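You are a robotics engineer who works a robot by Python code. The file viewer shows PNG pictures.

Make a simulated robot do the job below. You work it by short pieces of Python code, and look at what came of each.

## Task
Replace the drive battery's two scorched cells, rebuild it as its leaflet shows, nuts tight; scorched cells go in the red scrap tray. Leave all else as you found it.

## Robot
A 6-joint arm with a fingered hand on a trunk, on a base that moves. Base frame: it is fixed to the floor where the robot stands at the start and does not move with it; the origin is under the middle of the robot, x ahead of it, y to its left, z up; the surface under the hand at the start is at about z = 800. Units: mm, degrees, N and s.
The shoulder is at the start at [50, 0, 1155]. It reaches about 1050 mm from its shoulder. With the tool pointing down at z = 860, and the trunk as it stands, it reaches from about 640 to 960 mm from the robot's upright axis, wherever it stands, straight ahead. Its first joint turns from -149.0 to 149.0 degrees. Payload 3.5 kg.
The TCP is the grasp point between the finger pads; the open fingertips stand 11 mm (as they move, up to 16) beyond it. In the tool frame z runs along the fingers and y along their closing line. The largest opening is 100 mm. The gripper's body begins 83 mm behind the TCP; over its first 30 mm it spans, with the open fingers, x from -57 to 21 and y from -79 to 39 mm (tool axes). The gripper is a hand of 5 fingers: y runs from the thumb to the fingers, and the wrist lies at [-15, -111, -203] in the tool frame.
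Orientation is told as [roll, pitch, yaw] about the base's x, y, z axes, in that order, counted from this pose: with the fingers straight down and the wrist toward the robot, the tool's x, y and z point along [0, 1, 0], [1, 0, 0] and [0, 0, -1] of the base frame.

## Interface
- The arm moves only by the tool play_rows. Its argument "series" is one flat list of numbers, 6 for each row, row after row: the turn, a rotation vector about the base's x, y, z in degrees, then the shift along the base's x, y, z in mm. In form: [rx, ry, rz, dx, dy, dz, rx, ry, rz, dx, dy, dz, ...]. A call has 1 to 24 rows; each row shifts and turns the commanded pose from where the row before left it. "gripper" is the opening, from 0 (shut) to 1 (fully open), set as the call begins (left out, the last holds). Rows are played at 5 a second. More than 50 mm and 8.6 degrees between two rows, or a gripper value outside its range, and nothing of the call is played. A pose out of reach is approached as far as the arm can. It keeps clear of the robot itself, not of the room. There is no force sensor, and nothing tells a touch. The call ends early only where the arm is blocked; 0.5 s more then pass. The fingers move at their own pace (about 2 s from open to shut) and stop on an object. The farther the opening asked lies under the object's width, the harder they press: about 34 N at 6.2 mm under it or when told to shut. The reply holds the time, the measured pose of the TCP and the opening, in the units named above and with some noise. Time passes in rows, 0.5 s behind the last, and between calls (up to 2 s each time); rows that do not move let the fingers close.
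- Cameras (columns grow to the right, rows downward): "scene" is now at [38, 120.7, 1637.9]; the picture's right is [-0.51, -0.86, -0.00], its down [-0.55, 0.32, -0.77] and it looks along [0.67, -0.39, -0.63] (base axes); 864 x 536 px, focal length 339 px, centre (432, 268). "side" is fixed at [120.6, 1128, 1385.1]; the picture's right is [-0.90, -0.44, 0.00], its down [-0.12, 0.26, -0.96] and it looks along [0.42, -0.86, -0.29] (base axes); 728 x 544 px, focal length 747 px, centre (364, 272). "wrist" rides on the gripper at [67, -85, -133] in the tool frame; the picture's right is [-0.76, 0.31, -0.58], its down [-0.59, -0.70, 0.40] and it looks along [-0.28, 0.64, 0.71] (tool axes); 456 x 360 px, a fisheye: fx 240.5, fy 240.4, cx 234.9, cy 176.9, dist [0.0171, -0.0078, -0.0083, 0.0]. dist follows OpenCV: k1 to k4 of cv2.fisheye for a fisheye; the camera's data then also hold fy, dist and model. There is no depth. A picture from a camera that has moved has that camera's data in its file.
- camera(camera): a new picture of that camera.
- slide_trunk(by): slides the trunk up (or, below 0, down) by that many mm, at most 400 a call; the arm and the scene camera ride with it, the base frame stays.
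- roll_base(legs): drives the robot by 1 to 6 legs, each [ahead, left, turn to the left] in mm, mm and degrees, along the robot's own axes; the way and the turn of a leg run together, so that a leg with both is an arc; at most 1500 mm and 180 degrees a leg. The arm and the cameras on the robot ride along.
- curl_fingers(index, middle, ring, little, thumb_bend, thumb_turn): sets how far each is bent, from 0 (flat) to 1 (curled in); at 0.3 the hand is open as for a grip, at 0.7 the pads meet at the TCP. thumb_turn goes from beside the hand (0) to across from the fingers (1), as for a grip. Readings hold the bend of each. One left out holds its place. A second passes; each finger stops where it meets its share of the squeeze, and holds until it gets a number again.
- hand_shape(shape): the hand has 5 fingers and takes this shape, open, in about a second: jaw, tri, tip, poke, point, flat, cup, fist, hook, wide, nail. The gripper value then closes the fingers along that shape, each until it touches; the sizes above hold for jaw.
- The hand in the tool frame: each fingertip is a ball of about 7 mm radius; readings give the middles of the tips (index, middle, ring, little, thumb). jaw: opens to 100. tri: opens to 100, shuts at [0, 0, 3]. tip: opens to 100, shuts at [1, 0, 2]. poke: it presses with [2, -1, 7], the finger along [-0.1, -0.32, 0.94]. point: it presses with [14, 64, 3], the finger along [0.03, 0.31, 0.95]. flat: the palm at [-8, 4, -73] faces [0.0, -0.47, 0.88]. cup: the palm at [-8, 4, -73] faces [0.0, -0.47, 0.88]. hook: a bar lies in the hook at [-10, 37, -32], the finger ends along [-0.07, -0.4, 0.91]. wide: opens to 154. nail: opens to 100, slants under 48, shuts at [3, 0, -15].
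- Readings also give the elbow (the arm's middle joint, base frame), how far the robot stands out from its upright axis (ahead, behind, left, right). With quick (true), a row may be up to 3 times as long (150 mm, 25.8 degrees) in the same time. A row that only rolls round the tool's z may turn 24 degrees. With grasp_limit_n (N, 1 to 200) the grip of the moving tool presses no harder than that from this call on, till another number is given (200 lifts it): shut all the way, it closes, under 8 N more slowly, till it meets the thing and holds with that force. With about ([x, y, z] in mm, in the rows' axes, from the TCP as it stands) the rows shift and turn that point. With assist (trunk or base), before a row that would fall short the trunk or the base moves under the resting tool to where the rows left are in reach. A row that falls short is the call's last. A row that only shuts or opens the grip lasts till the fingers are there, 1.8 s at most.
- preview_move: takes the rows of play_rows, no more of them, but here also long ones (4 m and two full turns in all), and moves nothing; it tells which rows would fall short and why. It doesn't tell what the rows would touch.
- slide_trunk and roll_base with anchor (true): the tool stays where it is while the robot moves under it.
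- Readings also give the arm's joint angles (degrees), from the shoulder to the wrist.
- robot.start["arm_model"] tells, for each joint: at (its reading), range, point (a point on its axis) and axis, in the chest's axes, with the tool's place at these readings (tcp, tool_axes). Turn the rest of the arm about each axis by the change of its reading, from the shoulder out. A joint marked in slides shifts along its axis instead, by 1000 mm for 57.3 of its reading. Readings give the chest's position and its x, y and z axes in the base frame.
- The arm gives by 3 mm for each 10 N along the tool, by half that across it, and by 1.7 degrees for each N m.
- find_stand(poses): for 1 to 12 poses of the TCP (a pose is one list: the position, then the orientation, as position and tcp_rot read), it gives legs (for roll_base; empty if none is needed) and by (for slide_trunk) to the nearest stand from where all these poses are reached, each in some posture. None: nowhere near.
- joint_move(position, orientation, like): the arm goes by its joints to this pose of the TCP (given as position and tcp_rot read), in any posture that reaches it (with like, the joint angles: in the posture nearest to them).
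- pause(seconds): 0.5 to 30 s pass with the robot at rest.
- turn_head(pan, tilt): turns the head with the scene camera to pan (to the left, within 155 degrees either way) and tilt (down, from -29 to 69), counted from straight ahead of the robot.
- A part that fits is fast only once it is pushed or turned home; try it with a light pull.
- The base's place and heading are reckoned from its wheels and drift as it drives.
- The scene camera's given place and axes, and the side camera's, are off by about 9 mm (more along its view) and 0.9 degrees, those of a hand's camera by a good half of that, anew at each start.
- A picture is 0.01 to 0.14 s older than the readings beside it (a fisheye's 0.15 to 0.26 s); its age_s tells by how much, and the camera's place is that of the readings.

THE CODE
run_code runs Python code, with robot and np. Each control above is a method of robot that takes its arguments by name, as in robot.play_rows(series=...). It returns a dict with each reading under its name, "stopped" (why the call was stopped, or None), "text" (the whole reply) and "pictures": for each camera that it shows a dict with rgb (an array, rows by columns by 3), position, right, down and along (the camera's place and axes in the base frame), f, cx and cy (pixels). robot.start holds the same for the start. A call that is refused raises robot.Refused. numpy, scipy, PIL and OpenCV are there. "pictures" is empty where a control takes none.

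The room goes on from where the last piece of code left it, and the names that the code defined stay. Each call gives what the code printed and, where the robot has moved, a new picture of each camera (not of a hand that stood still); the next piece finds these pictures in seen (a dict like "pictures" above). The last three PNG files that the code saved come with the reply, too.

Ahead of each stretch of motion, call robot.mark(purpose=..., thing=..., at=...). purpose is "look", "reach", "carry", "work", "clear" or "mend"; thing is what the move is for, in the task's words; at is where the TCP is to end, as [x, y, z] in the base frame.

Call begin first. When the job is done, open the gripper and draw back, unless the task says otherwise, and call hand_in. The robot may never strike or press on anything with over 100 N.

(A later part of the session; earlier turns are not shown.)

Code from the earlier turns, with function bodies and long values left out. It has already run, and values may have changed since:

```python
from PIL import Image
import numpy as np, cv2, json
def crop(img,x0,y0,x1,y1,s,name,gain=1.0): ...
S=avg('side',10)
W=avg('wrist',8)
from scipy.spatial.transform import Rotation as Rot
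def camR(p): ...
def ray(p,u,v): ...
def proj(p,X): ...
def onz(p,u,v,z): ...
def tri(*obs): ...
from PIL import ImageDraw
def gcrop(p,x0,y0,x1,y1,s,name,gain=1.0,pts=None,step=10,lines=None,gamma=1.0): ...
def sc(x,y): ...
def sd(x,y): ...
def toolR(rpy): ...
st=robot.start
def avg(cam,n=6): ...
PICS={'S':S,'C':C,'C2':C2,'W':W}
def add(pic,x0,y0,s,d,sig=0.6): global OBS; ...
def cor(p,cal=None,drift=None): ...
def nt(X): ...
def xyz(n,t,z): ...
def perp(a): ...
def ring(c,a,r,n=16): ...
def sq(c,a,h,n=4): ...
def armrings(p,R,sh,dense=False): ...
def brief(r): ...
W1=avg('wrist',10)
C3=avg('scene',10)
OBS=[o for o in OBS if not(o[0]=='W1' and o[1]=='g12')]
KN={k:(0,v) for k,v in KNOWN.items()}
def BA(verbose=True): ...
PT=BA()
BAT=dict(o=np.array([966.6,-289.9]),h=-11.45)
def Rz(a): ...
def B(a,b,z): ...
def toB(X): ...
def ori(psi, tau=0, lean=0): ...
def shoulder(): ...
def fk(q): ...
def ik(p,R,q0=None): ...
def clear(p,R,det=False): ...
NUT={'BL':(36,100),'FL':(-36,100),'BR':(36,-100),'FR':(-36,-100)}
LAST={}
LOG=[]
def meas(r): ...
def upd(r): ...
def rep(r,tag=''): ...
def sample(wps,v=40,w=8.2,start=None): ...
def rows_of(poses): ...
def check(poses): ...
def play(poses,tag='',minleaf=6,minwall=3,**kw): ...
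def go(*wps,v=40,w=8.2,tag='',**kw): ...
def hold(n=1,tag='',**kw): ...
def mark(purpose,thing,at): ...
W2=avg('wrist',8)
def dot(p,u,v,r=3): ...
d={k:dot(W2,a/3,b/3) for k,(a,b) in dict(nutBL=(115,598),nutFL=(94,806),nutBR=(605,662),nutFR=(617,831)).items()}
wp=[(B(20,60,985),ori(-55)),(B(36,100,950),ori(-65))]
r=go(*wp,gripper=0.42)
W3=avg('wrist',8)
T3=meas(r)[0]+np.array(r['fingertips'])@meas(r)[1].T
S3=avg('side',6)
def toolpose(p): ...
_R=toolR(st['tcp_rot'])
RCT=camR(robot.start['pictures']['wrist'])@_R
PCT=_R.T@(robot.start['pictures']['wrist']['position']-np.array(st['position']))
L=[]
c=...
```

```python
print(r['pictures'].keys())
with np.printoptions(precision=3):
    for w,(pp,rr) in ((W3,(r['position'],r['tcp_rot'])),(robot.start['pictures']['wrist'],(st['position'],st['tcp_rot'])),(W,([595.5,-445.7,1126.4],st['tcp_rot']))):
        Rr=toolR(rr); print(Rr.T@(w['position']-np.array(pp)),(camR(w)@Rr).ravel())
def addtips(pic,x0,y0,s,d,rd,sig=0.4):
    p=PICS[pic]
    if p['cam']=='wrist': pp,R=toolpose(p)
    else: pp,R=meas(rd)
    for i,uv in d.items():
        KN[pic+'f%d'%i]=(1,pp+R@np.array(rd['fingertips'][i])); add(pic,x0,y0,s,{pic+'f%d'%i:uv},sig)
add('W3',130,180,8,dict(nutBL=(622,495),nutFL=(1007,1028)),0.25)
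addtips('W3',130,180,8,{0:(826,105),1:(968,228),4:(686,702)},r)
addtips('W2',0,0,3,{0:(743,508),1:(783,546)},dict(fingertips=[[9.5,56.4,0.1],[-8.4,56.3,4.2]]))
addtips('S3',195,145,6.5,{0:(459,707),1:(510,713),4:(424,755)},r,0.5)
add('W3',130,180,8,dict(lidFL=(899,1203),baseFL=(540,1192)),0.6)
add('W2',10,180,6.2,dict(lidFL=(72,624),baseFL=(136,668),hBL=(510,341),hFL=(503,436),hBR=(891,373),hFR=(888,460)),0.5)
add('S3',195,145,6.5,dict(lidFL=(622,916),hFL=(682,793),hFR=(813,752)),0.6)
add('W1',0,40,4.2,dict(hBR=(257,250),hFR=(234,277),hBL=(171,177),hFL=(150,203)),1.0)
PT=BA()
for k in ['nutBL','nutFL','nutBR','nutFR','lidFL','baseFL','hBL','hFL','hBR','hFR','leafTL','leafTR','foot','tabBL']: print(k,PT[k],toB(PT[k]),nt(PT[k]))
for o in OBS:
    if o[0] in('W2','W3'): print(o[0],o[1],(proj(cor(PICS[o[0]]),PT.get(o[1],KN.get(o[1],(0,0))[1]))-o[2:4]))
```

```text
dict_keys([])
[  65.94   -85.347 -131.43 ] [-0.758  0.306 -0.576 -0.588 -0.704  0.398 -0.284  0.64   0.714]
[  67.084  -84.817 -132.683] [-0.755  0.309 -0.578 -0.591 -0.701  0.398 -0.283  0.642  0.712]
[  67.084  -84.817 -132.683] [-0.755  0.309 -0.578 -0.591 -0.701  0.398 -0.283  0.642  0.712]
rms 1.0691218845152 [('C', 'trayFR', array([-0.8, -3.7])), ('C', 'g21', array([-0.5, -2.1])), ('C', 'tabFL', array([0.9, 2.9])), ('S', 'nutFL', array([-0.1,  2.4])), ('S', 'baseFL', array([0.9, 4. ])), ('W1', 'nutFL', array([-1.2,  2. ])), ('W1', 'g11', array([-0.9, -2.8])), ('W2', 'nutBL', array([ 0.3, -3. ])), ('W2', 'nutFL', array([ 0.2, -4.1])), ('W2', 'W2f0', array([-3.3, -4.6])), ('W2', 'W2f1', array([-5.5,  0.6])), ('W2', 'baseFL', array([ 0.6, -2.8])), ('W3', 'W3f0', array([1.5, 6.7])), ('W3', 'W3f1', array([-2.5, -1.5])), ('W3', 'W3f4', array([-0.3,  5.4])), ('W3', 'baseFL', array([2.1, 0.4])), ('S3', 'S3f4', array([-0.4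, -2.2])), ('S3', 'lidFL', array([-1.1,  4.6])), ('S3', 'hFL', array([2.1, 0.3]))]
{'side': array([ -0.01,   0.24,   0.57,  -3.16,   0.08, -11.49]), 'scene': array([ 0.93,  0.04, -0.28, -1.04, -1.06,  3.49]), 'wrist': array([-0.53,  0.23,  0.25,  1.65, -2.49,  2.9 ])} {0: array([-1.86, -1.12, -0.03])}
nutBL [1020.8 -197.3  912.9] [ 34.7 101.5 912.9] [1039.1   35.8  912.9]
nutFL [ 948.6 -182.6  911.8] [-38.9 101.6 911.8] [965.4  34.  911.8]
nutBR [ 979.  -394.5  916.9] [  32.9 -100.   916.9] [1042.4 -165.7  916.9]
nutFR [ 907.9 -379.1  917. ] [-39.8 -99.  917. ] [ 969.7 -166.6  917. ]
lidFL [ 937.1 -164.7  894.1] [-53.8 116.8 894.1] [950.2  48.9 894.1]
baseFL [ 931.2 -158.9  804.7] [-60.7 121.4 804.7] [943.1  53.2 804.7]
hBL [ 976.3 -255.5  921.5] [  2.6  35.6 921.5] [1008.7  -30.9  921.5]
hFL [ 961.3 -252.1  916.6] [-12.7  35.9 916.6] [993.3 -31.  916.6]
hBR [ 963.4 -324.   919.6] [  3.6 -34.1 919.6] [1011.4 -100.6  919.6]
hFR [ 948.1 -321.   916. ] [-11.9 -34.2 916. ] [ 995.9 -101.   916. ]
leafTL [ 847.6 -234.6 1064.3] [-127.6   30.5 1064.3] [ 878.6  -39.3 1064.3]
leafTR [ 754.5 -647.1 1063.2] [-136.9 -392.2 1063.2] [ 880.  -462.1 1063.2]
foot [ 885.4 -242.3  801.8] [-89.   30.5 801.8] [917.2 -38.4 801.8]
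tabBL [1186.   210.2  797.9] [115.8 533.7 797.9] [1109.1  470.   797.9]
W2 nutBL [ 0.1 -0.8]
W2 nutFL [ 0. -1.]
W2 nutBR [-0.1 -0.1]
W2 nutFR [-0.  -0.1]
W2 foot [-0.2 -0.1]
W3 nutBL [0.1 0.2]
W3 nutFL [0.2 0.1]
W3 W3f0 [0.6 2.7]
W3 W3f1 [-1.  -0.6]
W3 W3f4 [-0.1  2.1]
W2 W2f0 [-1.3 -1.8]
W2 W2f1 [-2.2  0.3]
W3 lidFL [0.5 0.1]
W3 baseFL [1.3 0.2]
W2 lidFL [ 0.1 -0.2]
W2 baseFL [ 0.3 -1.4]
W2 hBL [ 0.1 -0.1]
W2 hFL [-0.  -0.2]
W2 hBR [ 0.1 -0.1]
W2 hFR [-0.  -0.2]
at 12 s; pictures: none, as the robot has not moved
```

```python
r3=robot.pause(seconds=0.5); rep(r3); print(r3['fingertips'],r3['bend'])
print(toolpose(W3)[0],meas(r3)[0])
W3b=avg('wrist',8); print(toolpose(W3b)[0], np.abs(W3b['rgb']-W3['rgb']).mean(), dot(W3,207.7,241.9,2),dot(W3b,207.7,241.9,2))
OBS=[o for o in OBS if not o[1].startswith('W2f')]
addtips('W3',130,180,8,{0:(826,105),1:(968,228),4:(686,702)},r3)
addtips('S3',195,145,6.5,{0:(459,707),1:(510,713),4:(424,755)},r3,0.5)
OBS=[o for o in OBS if not (o[1].startswith('nut') and o[0] in('W1',))]
add('W1',0,40,4.2,dict(nutBL=(143,97),nutFL=(42,171),nutBR=(387,293),nutFR=(287,387)),1.0)
PT=BA()
for k in ['nutBL','nutFL','nutBR','nutFR','lidFL','baseFL','hBL','hFL','hBR','hFR','leafTL','leafTR','foot','tabBL']: print(k,PT[k],toB(PT[k]),nt(PT[k]))
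for o in OBS:
    if o[0] in('W2','W3') or (o[0]=='W' and o[1][0]=='f' ): print(o[0],o[1],(proj(cor(PICS[o[0]]),PT.get(o[1],KN.get(o[1],(0,0))[1]))-o[2:4]))
```

```text
t 12.5 B [ 36.9  99.3 949.8] err [ 0.9 -0.7 -0.2] rot [-0.4  0.1 -0.2] open 40.5 chest 1213.9 
[[9.5, 27.8, 3.5], [-8.7, 28.0, 4.2], [-22.9, -15.6, -41.4], [-33.0, -15.7, -49.1], [-0.5, -29.8, 3.9]] [0.53, 0.53, 0.93, 0.96, 0.54, 1.0]
[1021.3 -199.   948.1] [1022.5 -199.9  949.8]
[1021.2 -199.3  948.2] 2.4297373 (206.2314478695317, 243.4401798880031) (211.45803153090384, 240.86461095911008)
rms 0.88852033585821 [('C', 'trayFR', array([-0.9, -3.7])), ('C', 'g21', array([-0.5, -2.1])), ('C', 'tabFL', array([0.9, 2.9])), ('S', 'nutBL', array([-0.3,  2. ])), ('S', 'nutFL', array([-0. ,  2.7])), ('S', 'baseFL', array([0.9, 4.2])), ('W1', 'g11', array([-0.9, -2.7])), ('W2', 'nutBL', array([ 0.3, -2.4])), ('W2', 'nutFL', array([ 0.2, -3.5])), ('W2', 'baseFL', array([ 0.6, -2.7])), ('W3', 'baseFL', array([2.1, 0.4])), ('W3', 'W3f0', array([-1.2,  3.3])), ('W3', 'W3f1', array([-3. , -1.7])), ('W3', 'W3f4', array([0.1, 2.1])), ('S3', 'lidFL', array([-1.1,  4.8])), ('S3', 'hFL', array([2.1, 0.3]))]
{'side': array([ -0.02,   0.26,   0.54,  -2.64,   0.04, -10.99]), 'scene': array([ 0.92,  0.05, -0.29, -0.9 , -1.08,  3.47]), 'wrist': array([-0.56,  0.24,  0.21,  1.86, -2.33,  2.87])} {0: array([-1.94, -1.26, -0.02])}
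nutBL [1020.7 -197.4  912.9] [ 34.6 101.4 912.9] [1039.    35.7  912.9]
nutFL [ 948.5 -182.7  911.7] [-39.  101.5 911.7] [965.3  33.9 911.7]
nutBR [ 979.  -394.8  916.7] [  33.  -100.3  916.7] [1042.5 -166.   916.7]
nutFR [ 907.9 -379.1  917. ] [-39.8 -99.1 917. ] [ 969.7 -166.6  917. ]
lidFL [ 937.1 -164.7  894.2] [-53.8 116.8 894.2] [950.2  48.8 894.2]
baseFL [ 931.2 -158.9  804.8] [-60.7 121.4 804.8] [943.2  53.2 804.8]
hBL [ 976.2 -255.5  922.1] [  2.6  35.6 922.1] [1008.6  -30.9  922.1]
hFL [ 961.2 -252.2  916.9] [-12.7  35.9 916.9] [993.3 -31.  916.9]
hBR [ 963.3 -324.   920. ] [  3.6 -34.  920. ] [1011.4 -100.5  920. ]
hFR [ 948.1 -321.   916.3] [-11.9 -34.2 916.3] [ 995.9 -101.   916.3]
leafTL [ 847.6 -234.7 1064.5] [-127.6   30.5 1064.5] [ 878.6  -39.3 1064.5]
leafTR [ 754.6 -647.2 1063.3] [-136.9 -392.3 1063.3] [ 880.1 -462.2 1063.3]
foot [ 885.5 -242.4  802. ] [-88.9  30.5 802. ] [917.3 -38.4 802. ]
tabBL [1185.9  210.2  798.2] [115.7 533.7 798.2] [1109.   469.9  798.2]
W f0 [-0.3 -2.6]
W f1 [-0.4 -2.7]
W f2 [-0.3 -2.2]
W f4 [-0.5 -4.1]
W2 nutBL [ 0.1 -0.6]
W2 nutFL [ 0.  -0.9]
W2 nutBR [-0.1 -0.1]
W2 nutFR [-0.  -0.1]
W2 foot [-0.2 -0. ]
W3 nutBL [0.1 0.1]
W3 nutFL [0.2 0.1]
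W3 lidFL [0.5 0.1]
W3 baseFL [1.3 0.2]
W2 lidFL [ 0.  -0.1]
W2 baseFL [ 0.3 -1.3]
W2 hBL [ 0.1 -0.1]
W2 hFL [-0.  -0.2]
W2 hBR [ 0.1 -0.1]
W2 hFR [-0.  -0.2]
W3 W3f0 [-0.5  1.3]
W3 W3f1 [-1.2 -0.7]
W3 W3f4 [0.  0.8]
at 12 s; pictures: scene, wrist, side
```

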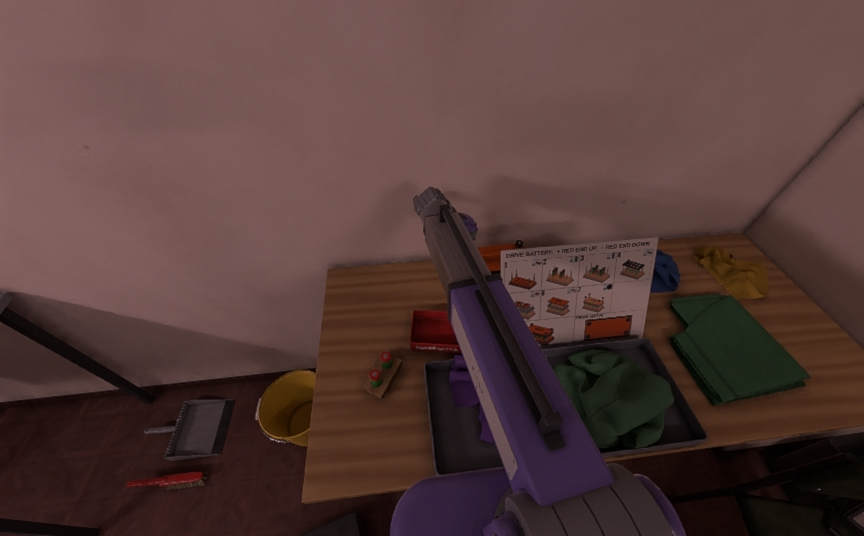

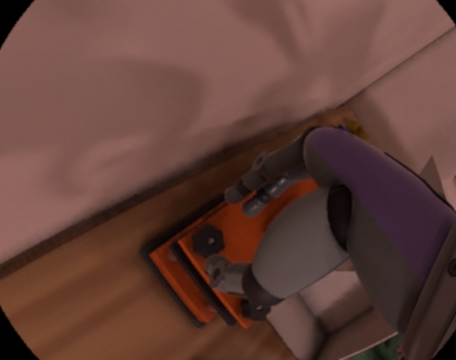

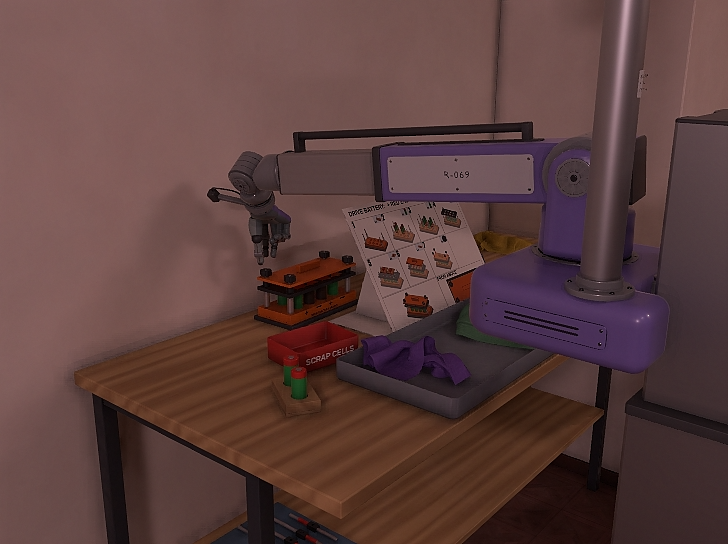

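```python
with np.printoptions(precision=2):
    for w,(pp,rr) in ((W1,([738.3,-591.2,1187.1],[0.1,0.2,-13.3])),(W2,LOG[0][3:5]),(W3b,(r3['position'],r3['tcp_rot']))):
        a,A=toolpose(w); print(a-pp,Rot.from_matrix(A@toolR(rr).T).as_rotvec(degrees=True),w['age_s'])
PICS['W3']=W3=W3b; S3=avg('side',6); PICS['S3']=S3
T3=toolpose(W3)[0]+np.array(r3['fingertips'])@toolpose(W3)[1].T
gcrop(W3,130,180,280,340,8,'a.png',2.0,step=10,gamma=0.8,pts=proj(cor(W3),T3))
gcrop(S3,195,145,365,335,6.5,'c.png',2.0,step=10,gamma=0.9,pts=proj(cor(S3),T3))
```

```text
[-0.05 -1.66 -0.48] [ 0.04 -0.16 -0.16] 0.234
[-3.47  0.84  1.02] [ 0.1  -0.02 -0.25] 0.245
[-1.34  0.64 -1.64] [ 0.11 -0.21 -0.11] 0.254
at 12 s; pictures: a.png, c.png
```

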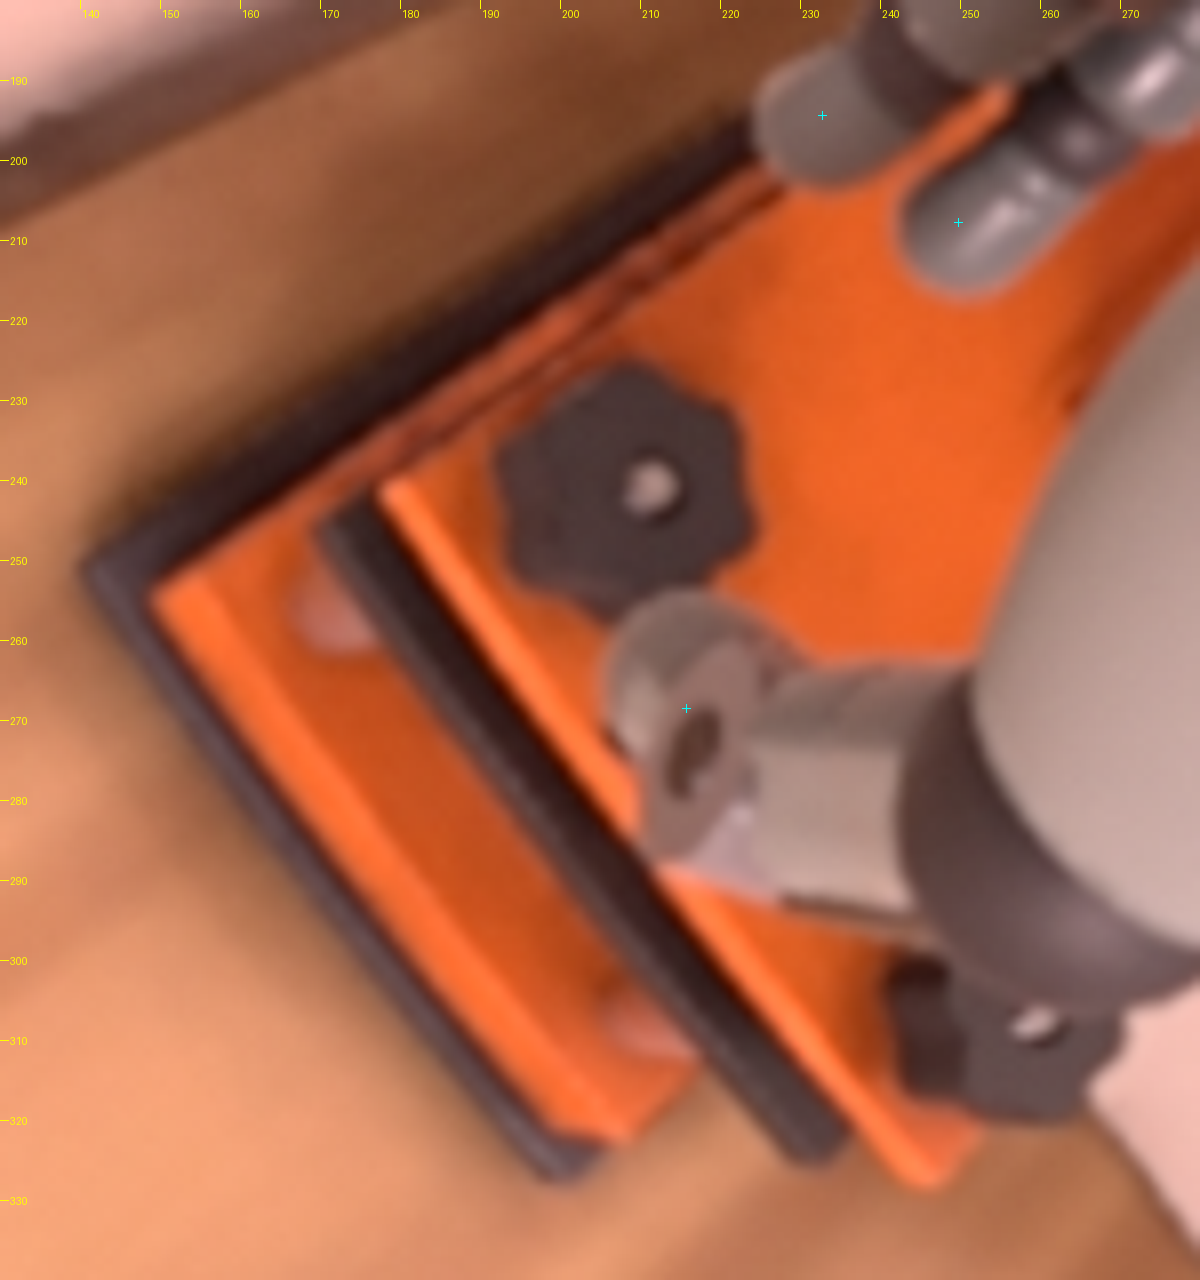

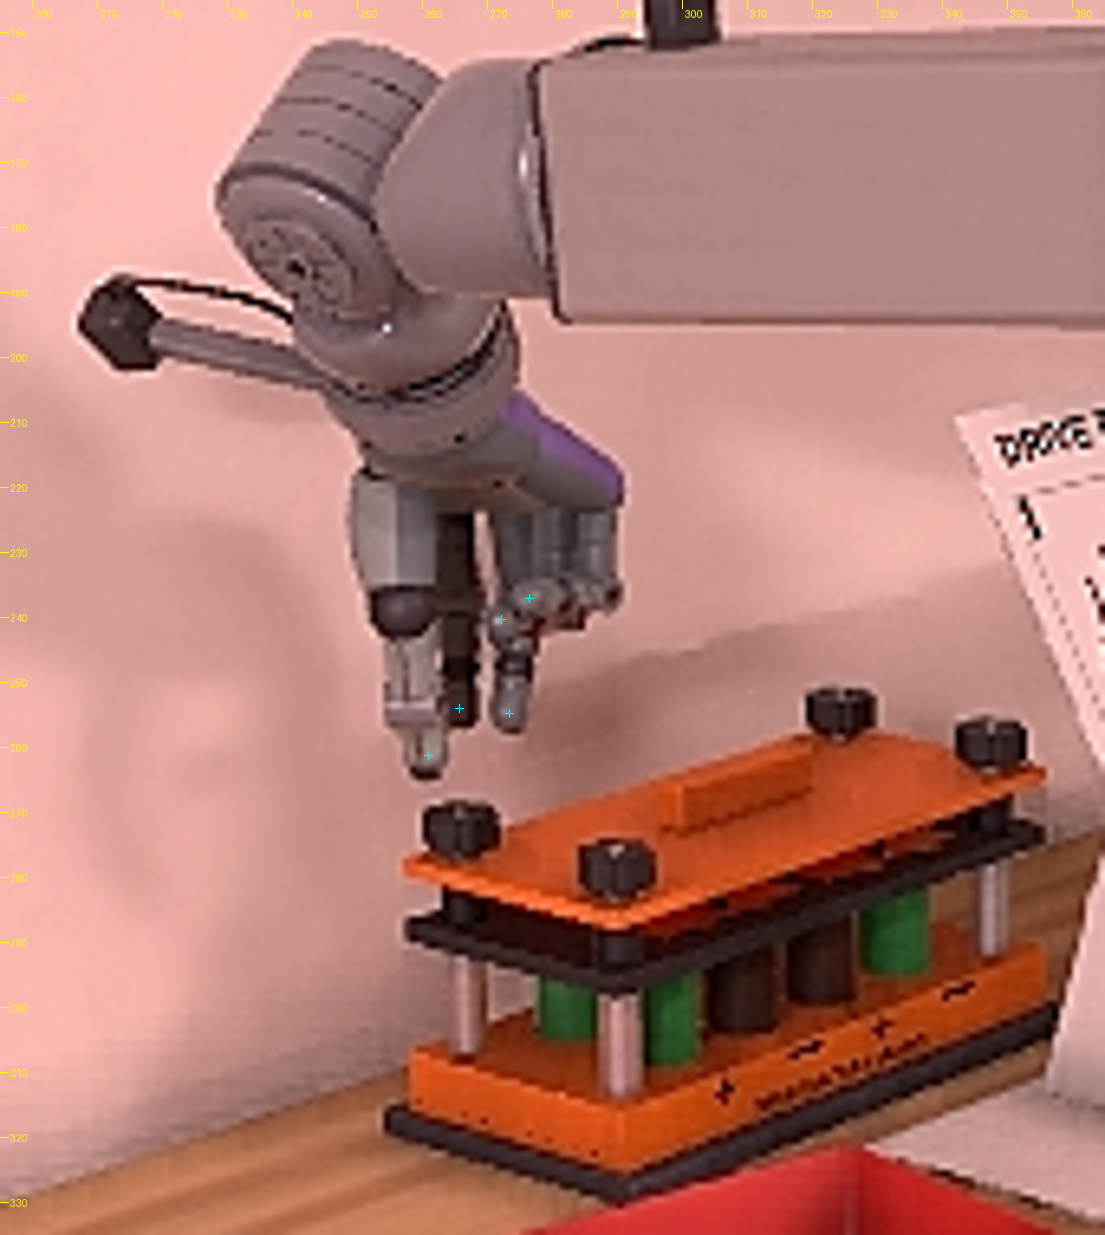

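```python
add('W3',130,180,8,dict(nutBL=(655,485),nutFL=(1040,1018)),0.3)
add('W3',130,180,8,dict(lidFL=(930,1192),baseFL=(560,1180)),0.8)
OBS=[o for o in OBS if not (o[1].startswith('W3f') or o[1].startswith('S3f') or (o[0] in('W','S','C','C2') and o[1] in('f0','f1','f2','f4')))]
RD={'W':([595.35,-445.65,1126.45],[0.15,0.05,-0.1]),'W1':([738.5,-591.35,1187.0],[0.1,0.2,-13.3]),'W2':tuple(LOG[0][3:5]),'W3':(r3['position'],r3['tcp_rot'])}
GIVEN={k:{a:PICS[k][a] for a in('position','right','down','along')} for k in RD}
def sethyp(h):
    for k in RD:
        if h==1: PICS[k].update(GIVEN[k])
        else:
            R=toolR(RD[k][1]); PICS[k]['position']=np.array(RD[k][0])+R@PCT; PICS[k]['right'],PICS[k]['down'],PICS[k]['along']=RCT@R.T
def tipsobs():
    addtips('W3',130,180,8,{0:(821,126),1:(963,235),4:(692,682)},r3,1.0)
    addtips('S3',195,145,6.5,{0:(459,707),1:(510,713),4:(426,754)},r3,0.7)
    addtips('W1',0,0,1,{0:(248.6,169.9),1:(261.4,183.2),2:(278.2,192.2),4:(199.6,307.3)},st,1.2)
for h in (1,2):
    sethyp(h); tipsobs(); PT=BA()
    for k in ['nutBL','nutFL','nutBR','nutFR','lidFL','baseFL','hBL','hFL','hBR','hFR','leafTL','leafTR','foot','tabBL']: print(k,toB(PT[k]))
    for o in OBS:
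        if o[0] in('W2','W3','W1') and (o[1][:3]=='nut' or o[1] in KN): print(o[0],o[1],(proj(cor(PICS[o[0]]),PT.get(o[1],KN.get(o[1],(0,0))[1]))-o[2:4]),end='; ')
    print()
```

```text
rms 0.7721575254718567 [('C', 'trayFR', array([-1. , -3.4])), ('C', 'tabFL', array([0.7, 2.9])), ('S', 'baseFL', array([1.5, 2.3])), ('W1', 'g11', array([-0.9, -2.6])), ('W1', 'hBL', array([-2. ,  0.3])), ('W1', 'hFL', array([-2.4, -0.5])), ('W3', 'W3f4', array([-0.7,  3.6]))]
{'side': array([-0.02,  0.2 ,  0.5 , -4.38, -0.92, -6.06]), 'scene': array([ 0.75,  0.07, -0.34,  0.69,  0.3 ,  4.81]), 'wrist': array([-0.58,  0.05,  0.16,  1.37, -2.36,  3.2 ])} {0: array([-1.33, -1.12, -0.04])}
nutBL [ 33.7  99.7 917. ]
nutFL [-39.1  99.8 916.2]
nutBR [  33.  -100.5  917.5]
nutFR [-39.6 -99.2 917.7]
lidFL [-53.  114.7 899.7]
baseFL [-60.6 119.5 808.5]
hBL [  3.   35.  922.3]
hFL [-12.4  35.4 917.8]
hBR [  3.9 -34.5 920.2]
hFR [-11.7 -34.4 917.1]
leafTL [-126.7   29.2 1065.2]
leafTR [-136.6 -392.5 1063.7]
foot [-88.1  29.7 803.4]
tabBL [117.6 531.1 799.5]
W2 nutBL [ 0.2 -0.4]; W2 nutFL [ 0.2 -0.4]; W2 nutBR [-0.1 -0.1]; W2 nutFR [-0.  -0.1]; W1 nutBL [-1.3  0.1]; W1 nutFL [-1.6  0.4]; W1 nutBR [-0.9  0.4]; W1 nutFR [-1.6  0.1]; W3 nutBL [-0.   0.5]; W3 nutFL [0.  0.5]; W3 W3f0 [-0.  -1.2]; W3 W3f1 [-0.7 -1.4]; W3 W3f4 [-0.7  3.6]; W1 W1f0 [0.1 0.2]; W1 W1f1 [0.1 0.1]; W1 W1f2 [0.2 0.5]; W1 W1f4 [0.4 0.3]; 
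rms 0.6959841198832465 [('C', 'trayFR', array([-0.9, -3. ])), ('C', 'tabFL', array([0.8, 3.4])), ('W1', 'g11', array([-0.6, -3.4])), ('W3', 'W3f1', array([-0.5, -2. ])), ('W3', 'W3f4', array([-0.1,  2.4]))]
{'side': array([ 0.06,  0.2 ,  0.48, -4.97, -4.29, -8.1 ]), 'scene': array([ 0.65,  0.02, -0.4 , -0.43,  1.29,  5.1 ]), 'wrist': array([-0.68, -0.08,  0.13,  0.75, -1.7 ,  1.82])} {0: array([-0.39,  0.04, -0.09])}
nutBL [ 35.   99.7 918.4]
nutFL [-37.6  99.7 918.1]
nutBR [  36.2 -100.2  917.2]
nutFR [-36.5 -99.1 917.2]
lidFL [-51.1 114.5 901.4]
baseFL [-58.9 119.  809.7]
hBL [  5.7  35.4 920.7]
hFL [-10.   35.7 918.2]
hBR [  6.7 -34.2 919.4]
hFR [ -9.1 -33.8 917.7]
leafTL [-127.1   30.  1066.4]
leafTR [-137.6 -390.8 1064.8]
foot [-85.5  29.1 802.9]
tabBL [119.6 531.2 800.5]
W2 nutBL [ 0.1 -0.1]; W2 nutFL [-0.1  0.3]; W2 nutBR [-0.  0.]; W2 nutFR [0. 0.]; W1 nutBL [ 0.3 -0.8]; W1 nutFL [ 0.  -0.8]; W1 nutBR [ 1.1 -0.3]; W1 nutFR [ 0.7 -0.7]; W3 nutBL [-0.1  0.2]; W3 nutFL [-0.2 -0.3]; W3 W3f0 [ 0.3 -1.7]; W3 W3f1 [-0.5 -2. ]; W3 W3f4 [-0.1  2.4]; W1 W1f0 [ 0.2 -0. ]; W1 W1f1 [ 0.1 -0.3]; W1 W1f2 [0.1 0.1]; W1 W1f4 [ 1.2 -1.1];
at 12 s; pictures: none, as the robot has not moved
```

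```python
BAT['o']=np.mean([PT['nut'+k][:2] for k in NUT],0); BAT['h']=-11.45+np.degrees(np.arctan2(1.15,200)); print(BAT,[toB(PT['nut'+k]) for k in NUT])
LA=PT['leafTL'];LB=PT['leafTR']
W3c=cor(W3); W2c=cor(PICS['W2'])
for z in (0,80): print(z,[nt(onz(W3c,60+a/4,80+b/4,z)) for a,b in[(0,600),(400,410),(800,222)]],[nt(onz(W2c,a/3,b/3,z)) for a,b in[(0,487),(300,545)]])
print('table edge',[nt(onz(W3c,60+a/4,80+b/4,800)) for a,b in[(0,655),(400,460)]],[nt(onz(W2c,a/3,b/3,800)) for a,b in[(0,502),(300,560)]])
print('wall corner',nt(tri((W3c,60+1280/4,80+20/4),(cor(S),496,60))[0]), nt(onz(cor(C3),748,233,800)))
```

```text
{'o': array([ 965.9, -289.7]), 'h': np.float64(-11.120552898549363)} [array([ 36.3,  99.5, 918.4]), array([-36.3,  99.9, 918.1]), array([  36.3, -100.4,  917.2]), array([-36.3, -99. , 917.2])]
0 [array([1300.8,   84.1,    0. ]), array([1294.8, -472.1,    0. ]), array([ 1310.2, -1452.7,     0. ])] [array([1462.1,  491.1,    0. ]), array([1478.6,  -76.8,    0. ])]
80 [array([1283.4,   88.1,   80. ]), array([1277.9, -426.9,   80. ]), array([ 1292.1, -1335.1,    80. ])] [array([1428. ,  456.5,   80. ]), array([1443.3,  -72.9,   80. ])]
table edge [array([1113.2,  131.2,  800. ]), array([1109.8,  -11.1,  800. ])] [array([1112.5,  141.9,  800. ]), array([1117.3,  -39.5,  800. ])]
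wall corner [1077.7 -961.9 1184.2] [ 1104.8 -1091.6   800. ]
at 12 s; pictures: none, as the robot has not moved
```

```python
WALL=1120
BIAS=Rz(BAT['h'])@np.array([0.9,-0.6,-0.3])
def T(a,b,z): return B(a,b,z)-BIAS
NUT={'BL':(36.3,99.6),'FL':(-36.3,99.7),'BR':(36.3,-99.9),'FR':(-36.3,-99.6)}
def shot(name=None,n=5,box=(130,150,330,350),s=5,rd=None,side=None,gain=1.8,pts=None,fn='a.png'):
    w=avg('wrist',n); rd=rd or LAST; R=toolR(rd['tcp_rot']); w['given']={a:w[a] for a in('position','right','down','along')}
    w['position']=np.array(rd['position'])+R@PCT; w['right'],w['down'],w['along']=RCT@R.T; w['rd']=dict(rd)
    if name: PICS[name]=w
    if box: gcrop(w,*box,s,fn,gain,step=10,gamma=0.85,pts=None if pts is None else proj(cor(w),np.array(pts)))
    if side:
        s_=avg('side',4); w['side']=s_; gcrop(s_,*side,min(1100/(side[2]-side[0]),1100/(side[3]-side[1])),'c.png',2.0,step=10,gamma=0.9)
    return w
print([clear(T(*NUT['BL'],915),ori(p)) for p in(-75,-70,60,75,85)])
mark('reach','back left nut',B(*NUT['BL'],915))
go((T(*NUT['BL'],915),ori(-72)),v=20,gripper=0.40)
r=hold(4,gripper=0.12); print(r['fingertips'])
w=shot('W4',side=(195,190,365,335),pts=[PT['nutBL'],PT['nutFL']])
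```

```text
[{'leaf': 124, 'wall': 25, 'table': 137, 'ext': np.float64(12.3), 'q4': -37, 'q5': -79, 'q6': 88}, {'leaf': 121, 'wall': 34, 'table': 137, 'ext': np.float64(11.8), 'q4': -37, 'q5': -75, 'q6': 84}, {'leaf': 28, 'wall': 16, 'table': 137, 'ext': np.float64(12.8), 'q4': 37, 'q5': -72, 'q6': -79}, {'leaf': 32, 'wall': 18, 'table': 137, 'ext': np.float64(14.5), 'q4': 37, 'q5': -81, 'q6': -91}, {'leaf': 33, 'wall': 22, 'table': 137, 'ext': np.float64(15.6), 'q4': 37, 'q5': -87, 'q6': -99}]
 t 13.5 B [ 35.8  99.8 914.2] err [ 0.4 -0.4 -1.1] rot [-0.   0.1  0. ] open 39.0 chest 1213.9 
 t 15.2 B [ 36.  100.7 913.6] err [ 0.6  0.5 -1.7] rot [0.1 0.  0. ] open 14.5 chest 1214.6 
[[9.0, 14.9, 4.0], [-9.9, 14.2, 2.8], [-24.4, -19.0, -48.3], [-31.4, -18.1, -59.2], [2.4, -16.1, 1.6]]
at 15 s; pictures: scene, wrist, side, a.png, c.png
```

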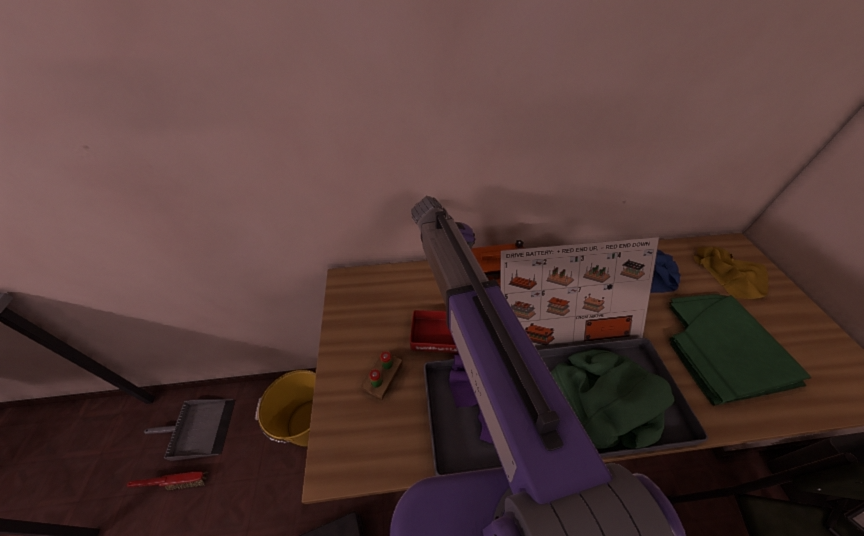

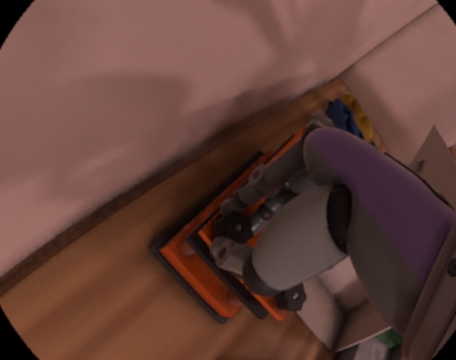

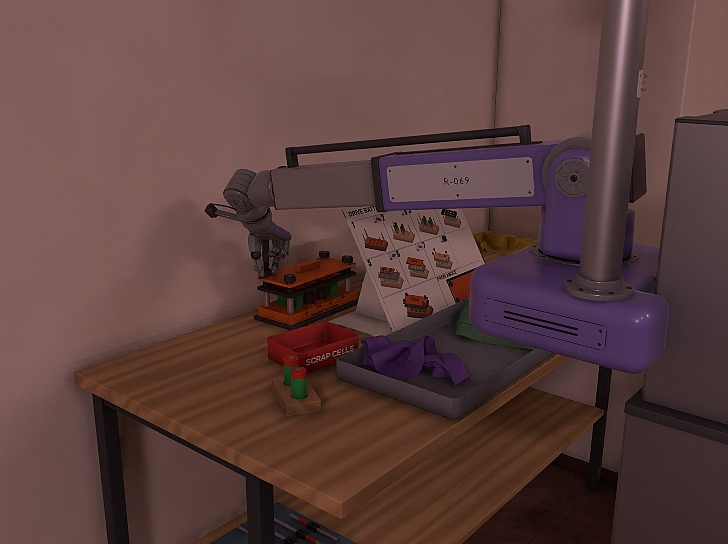

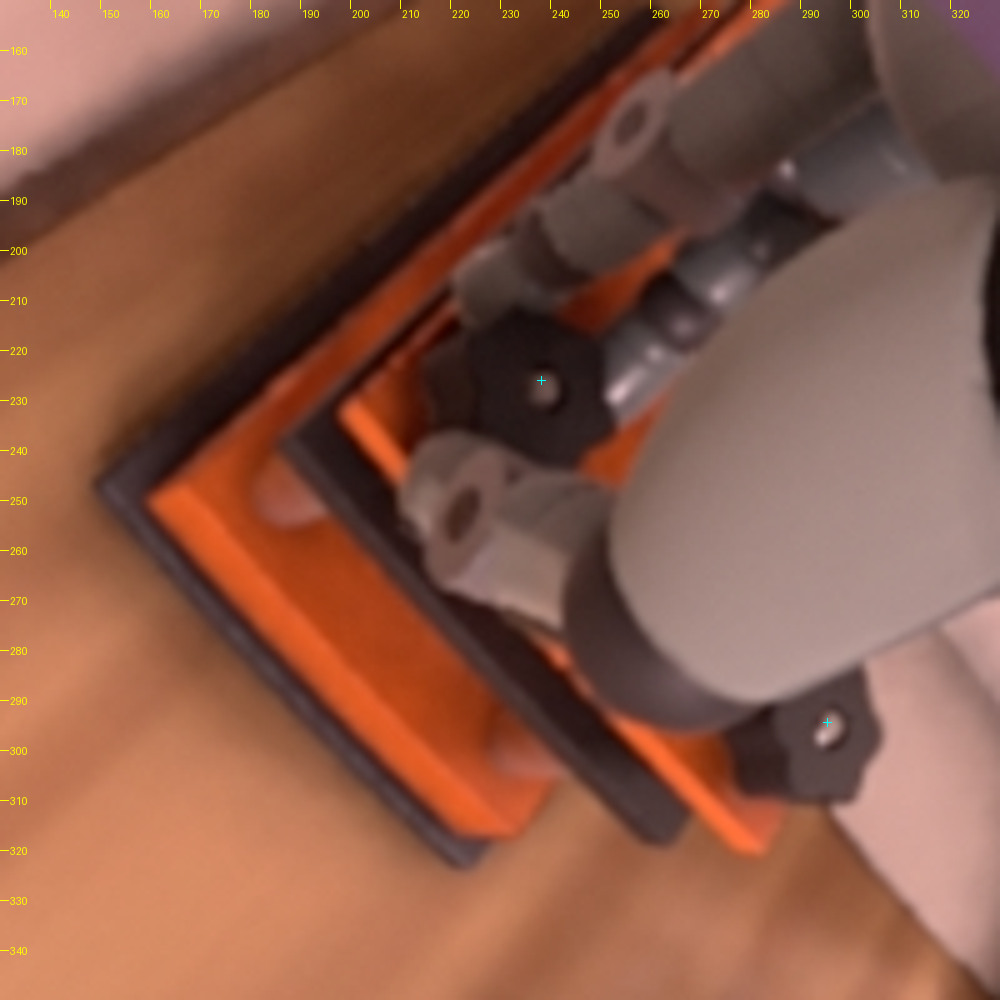

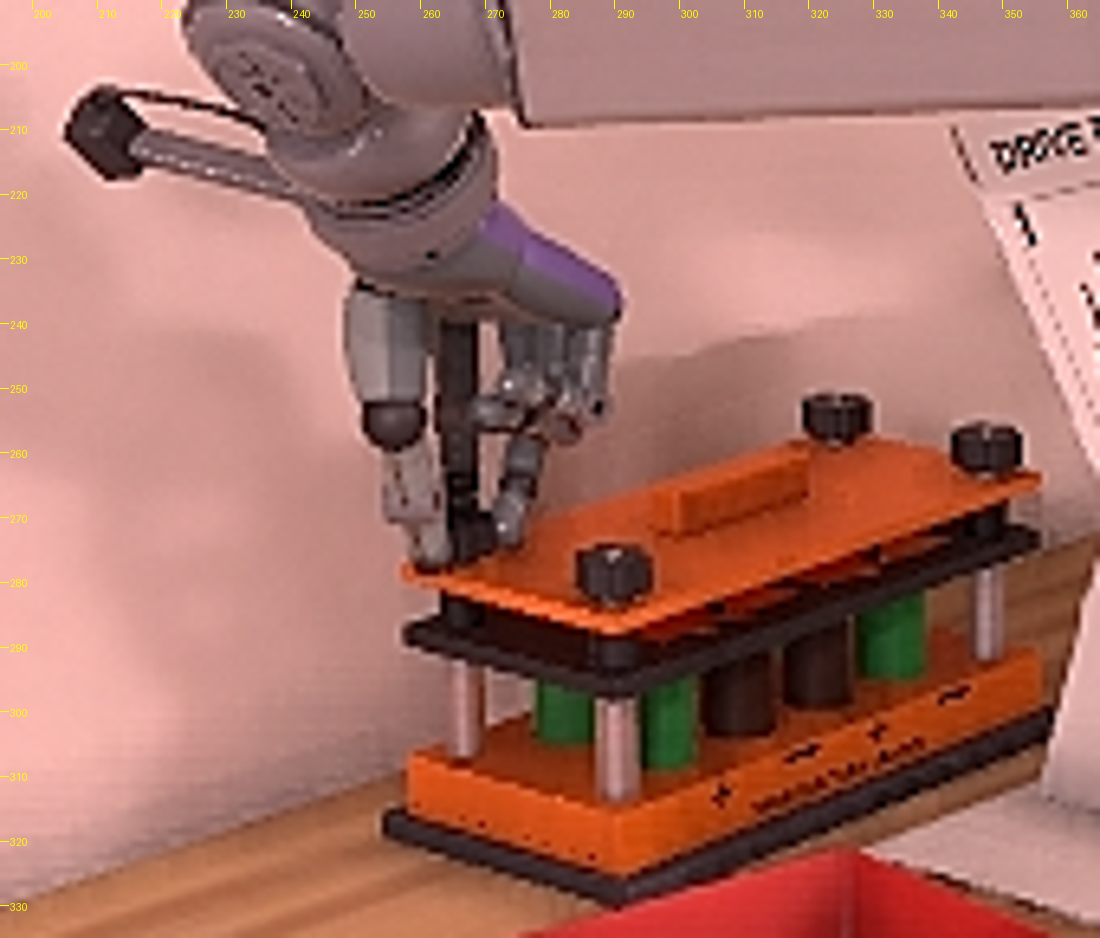

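```python
add('W4',130,150,5,dict(nutBL=(543,388),nutFL=(831,727)),0.4)
mark('work','back left nut',B(*NUT['BL'],915))
r=go((T(*NUT['BL'],915),ori(-42)),w=7,gripper=0.05); print(r['fingertips'])
r=hold(1)
w=shot('W5',side=(195,190,365,335),pts=[PT['nutBL'],PT['nutFL'],PT['lidFL'],PT['baseFL']])
```

```text
t 17.3 B [ 36.3 100.8 914.1] err [ 0.9  0.6 -1.2] rot [-0.4  0.2 -0.4] open 11.0 chest 1214.6 
[[9.6, 13.5, 3.9], [-10.6, 14.6, 3.4], [-22.5, -19.7, -55.1], [-31.6, -18.7, -63.0], [-1.1, -15.7, 1.7]]
 t 17.6 B [ 36.2 100.7 914.1] err [ 0.8  0.5 -1.2] rot [-0.4  0.2 -0.4] open 11.0 chest 1214.6
at 18 s; pictures: scene, wrist, side, a.png, c.png
```

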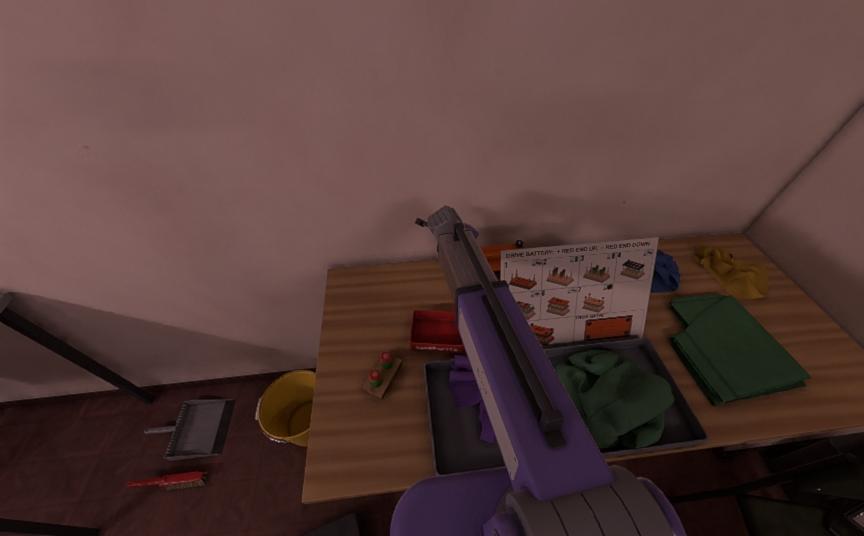

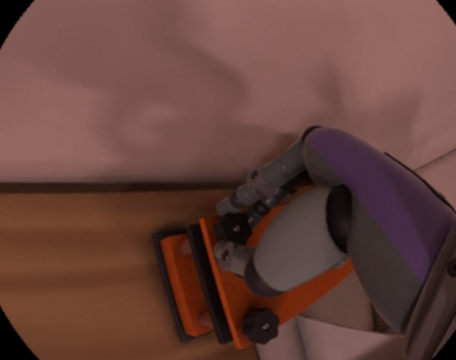

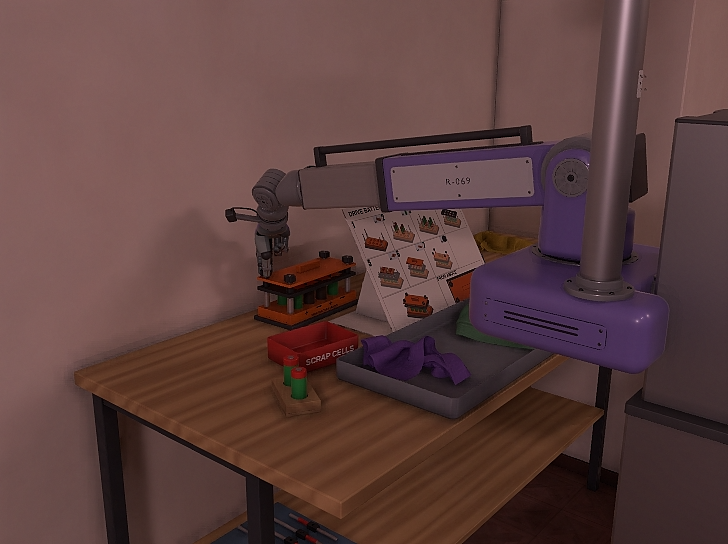

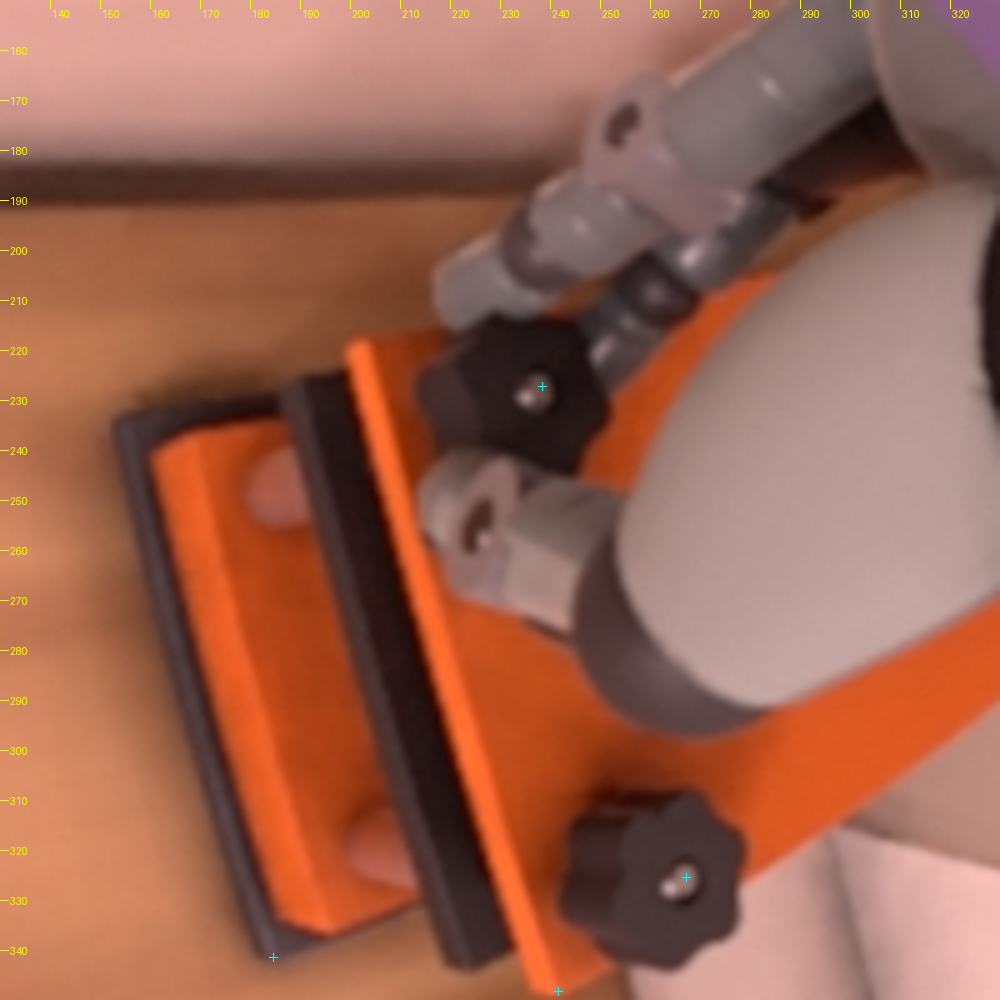

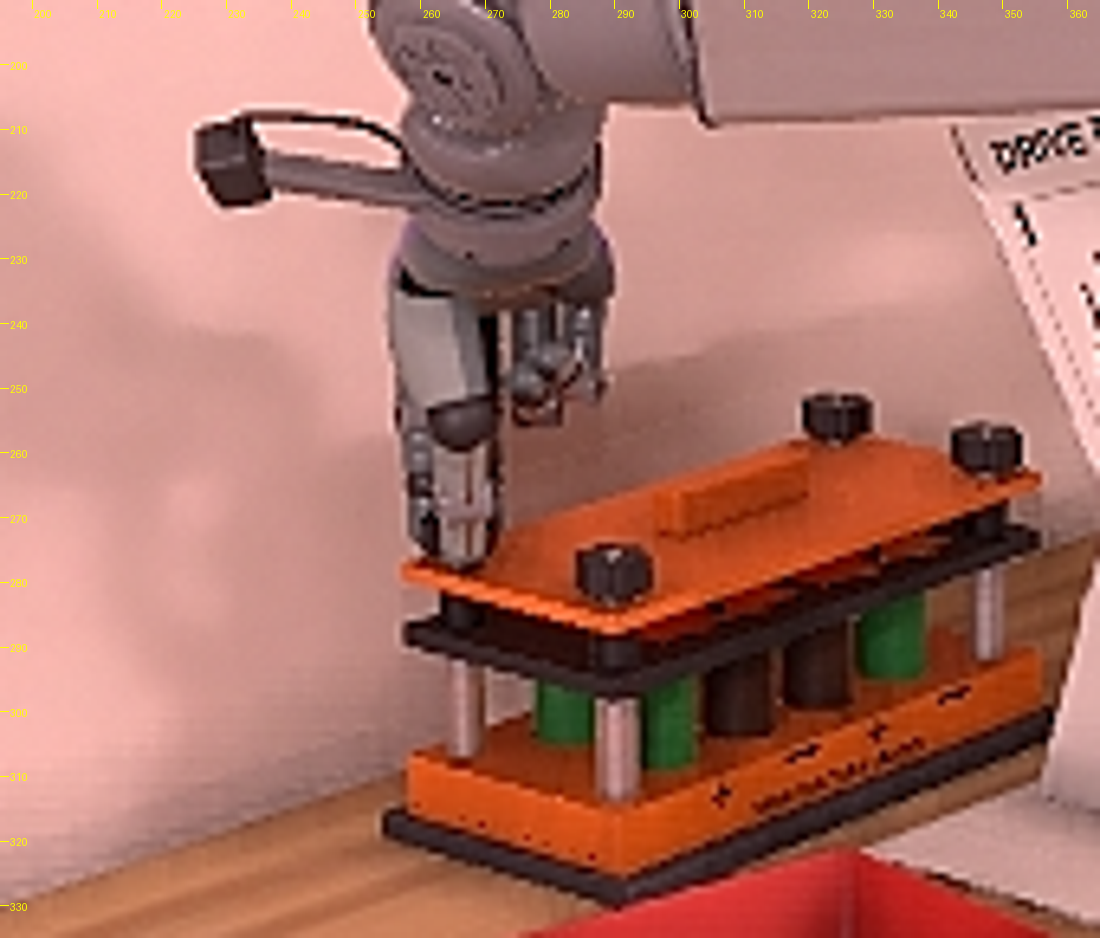

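```python
add('W5',130,150,5,dict(nutBL=(537,392),nutFL=(683,880)),0.4)
def topview(w,a0,a1,b0,b1,z,s=8,gain=1.8,gamma=0.85):
    # picture: up = +a (towards the wall), left = +b
    aa=a1-(np.arange(int((a1-a0)*s))+0.5)/s; bb=b1-(np.arange(int((b1-b0)*s))+0.5)/s
    Bb,Aa=np.meshgrid(bb,aa); X=np.stack([Aa,Bb,np.full_like(Aa,z)],-1)@Rz(BAT['h']).T+np.r_[BAT['o'],0]
    uv=(proj(cor(w),X)-0.5).astype(np.float32); im=cv2.remap(w['rgb'].astype(np.float32),uv[...,0],uv[...,1],cv2.INTER_CUBIC)
    return (255*(np.clip(im*gain,0,255)/255)**gamma).astype(np.uint8)
def tv_save(items,name,grid=10):
    ims=[]
    for it in items:
        w,a0,a1,b0,b1,z,s=it[:7]; im=Image.fromarray(topview(w,a0,a1,b0,b1,z,s,*it[7:])); d=ImageDraw.Draw(im)
        for b in np.arange(np.ceil(b0/grid)*grid,b1,grid):
            d.text(((b1-b)*s+2,2),'%d'%b,fill=(255,255,0))
            for a in np.arange(np.ceil(a0/grid)*grid,a1,grid): x,y=(b1-b)*s,(a1-a)*s; d.ellipse([x-1,y-1,x+1,y+1],fill=(0,255,255))
        for a in np.arange(np.ceil(a0/grid)*grid,a1,grid): d.text((2,(a1-a)*s-5),'%d'%a,fill=(255,255,0))
        ims.append(im)
    Wd=sum(i.width+4 for i in ims); out=Image.new('RGB',(Wd,max(i.height for i in ims))); x=0
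    for i in ims: out.paste(i,(x,0)); x+=i.width+4
    out.save(name)
r=go((T(*NUT['BL'],915.5),ori(78)),w=8.4); print(r['fingertips'])
r=hold(1)
w=shot('W6',box=(100,130,330,360),s=4.5,side=(230,190,380,335),pts=[PT['nut'+k] for k in NUT]+[PT['lidFL'],PT['baseFL']])
tv_save([(PICS[k],16,56,80,120,917,8,3.0) for k in('W3','W4','W5','W6')],'b.png')
```

```text
t 21.4 B [ 34.4  99.  914.2] err [-1.  -1.2 -1.6] rot [ 0.3 -0.2  0. ] open 12.9 chest 1214.3 
[[8.8, 13.0, 3.5], [-12.7, 13.1, 3.8], [-22.5, -19.7, -55.1], [-31.6, -18.7, -63.0], [-0.9, -17.7, 1.5]]
 t 22.1 B [ 34.7  99.1 914.1] err [-0.7 -1.1 -1.7] rot [ 0.3 -0.1  0. ] open 12.8 chest 1214.3
at 22 s; pictures: scene, wrist, side, a.png, c.png, b.png
```

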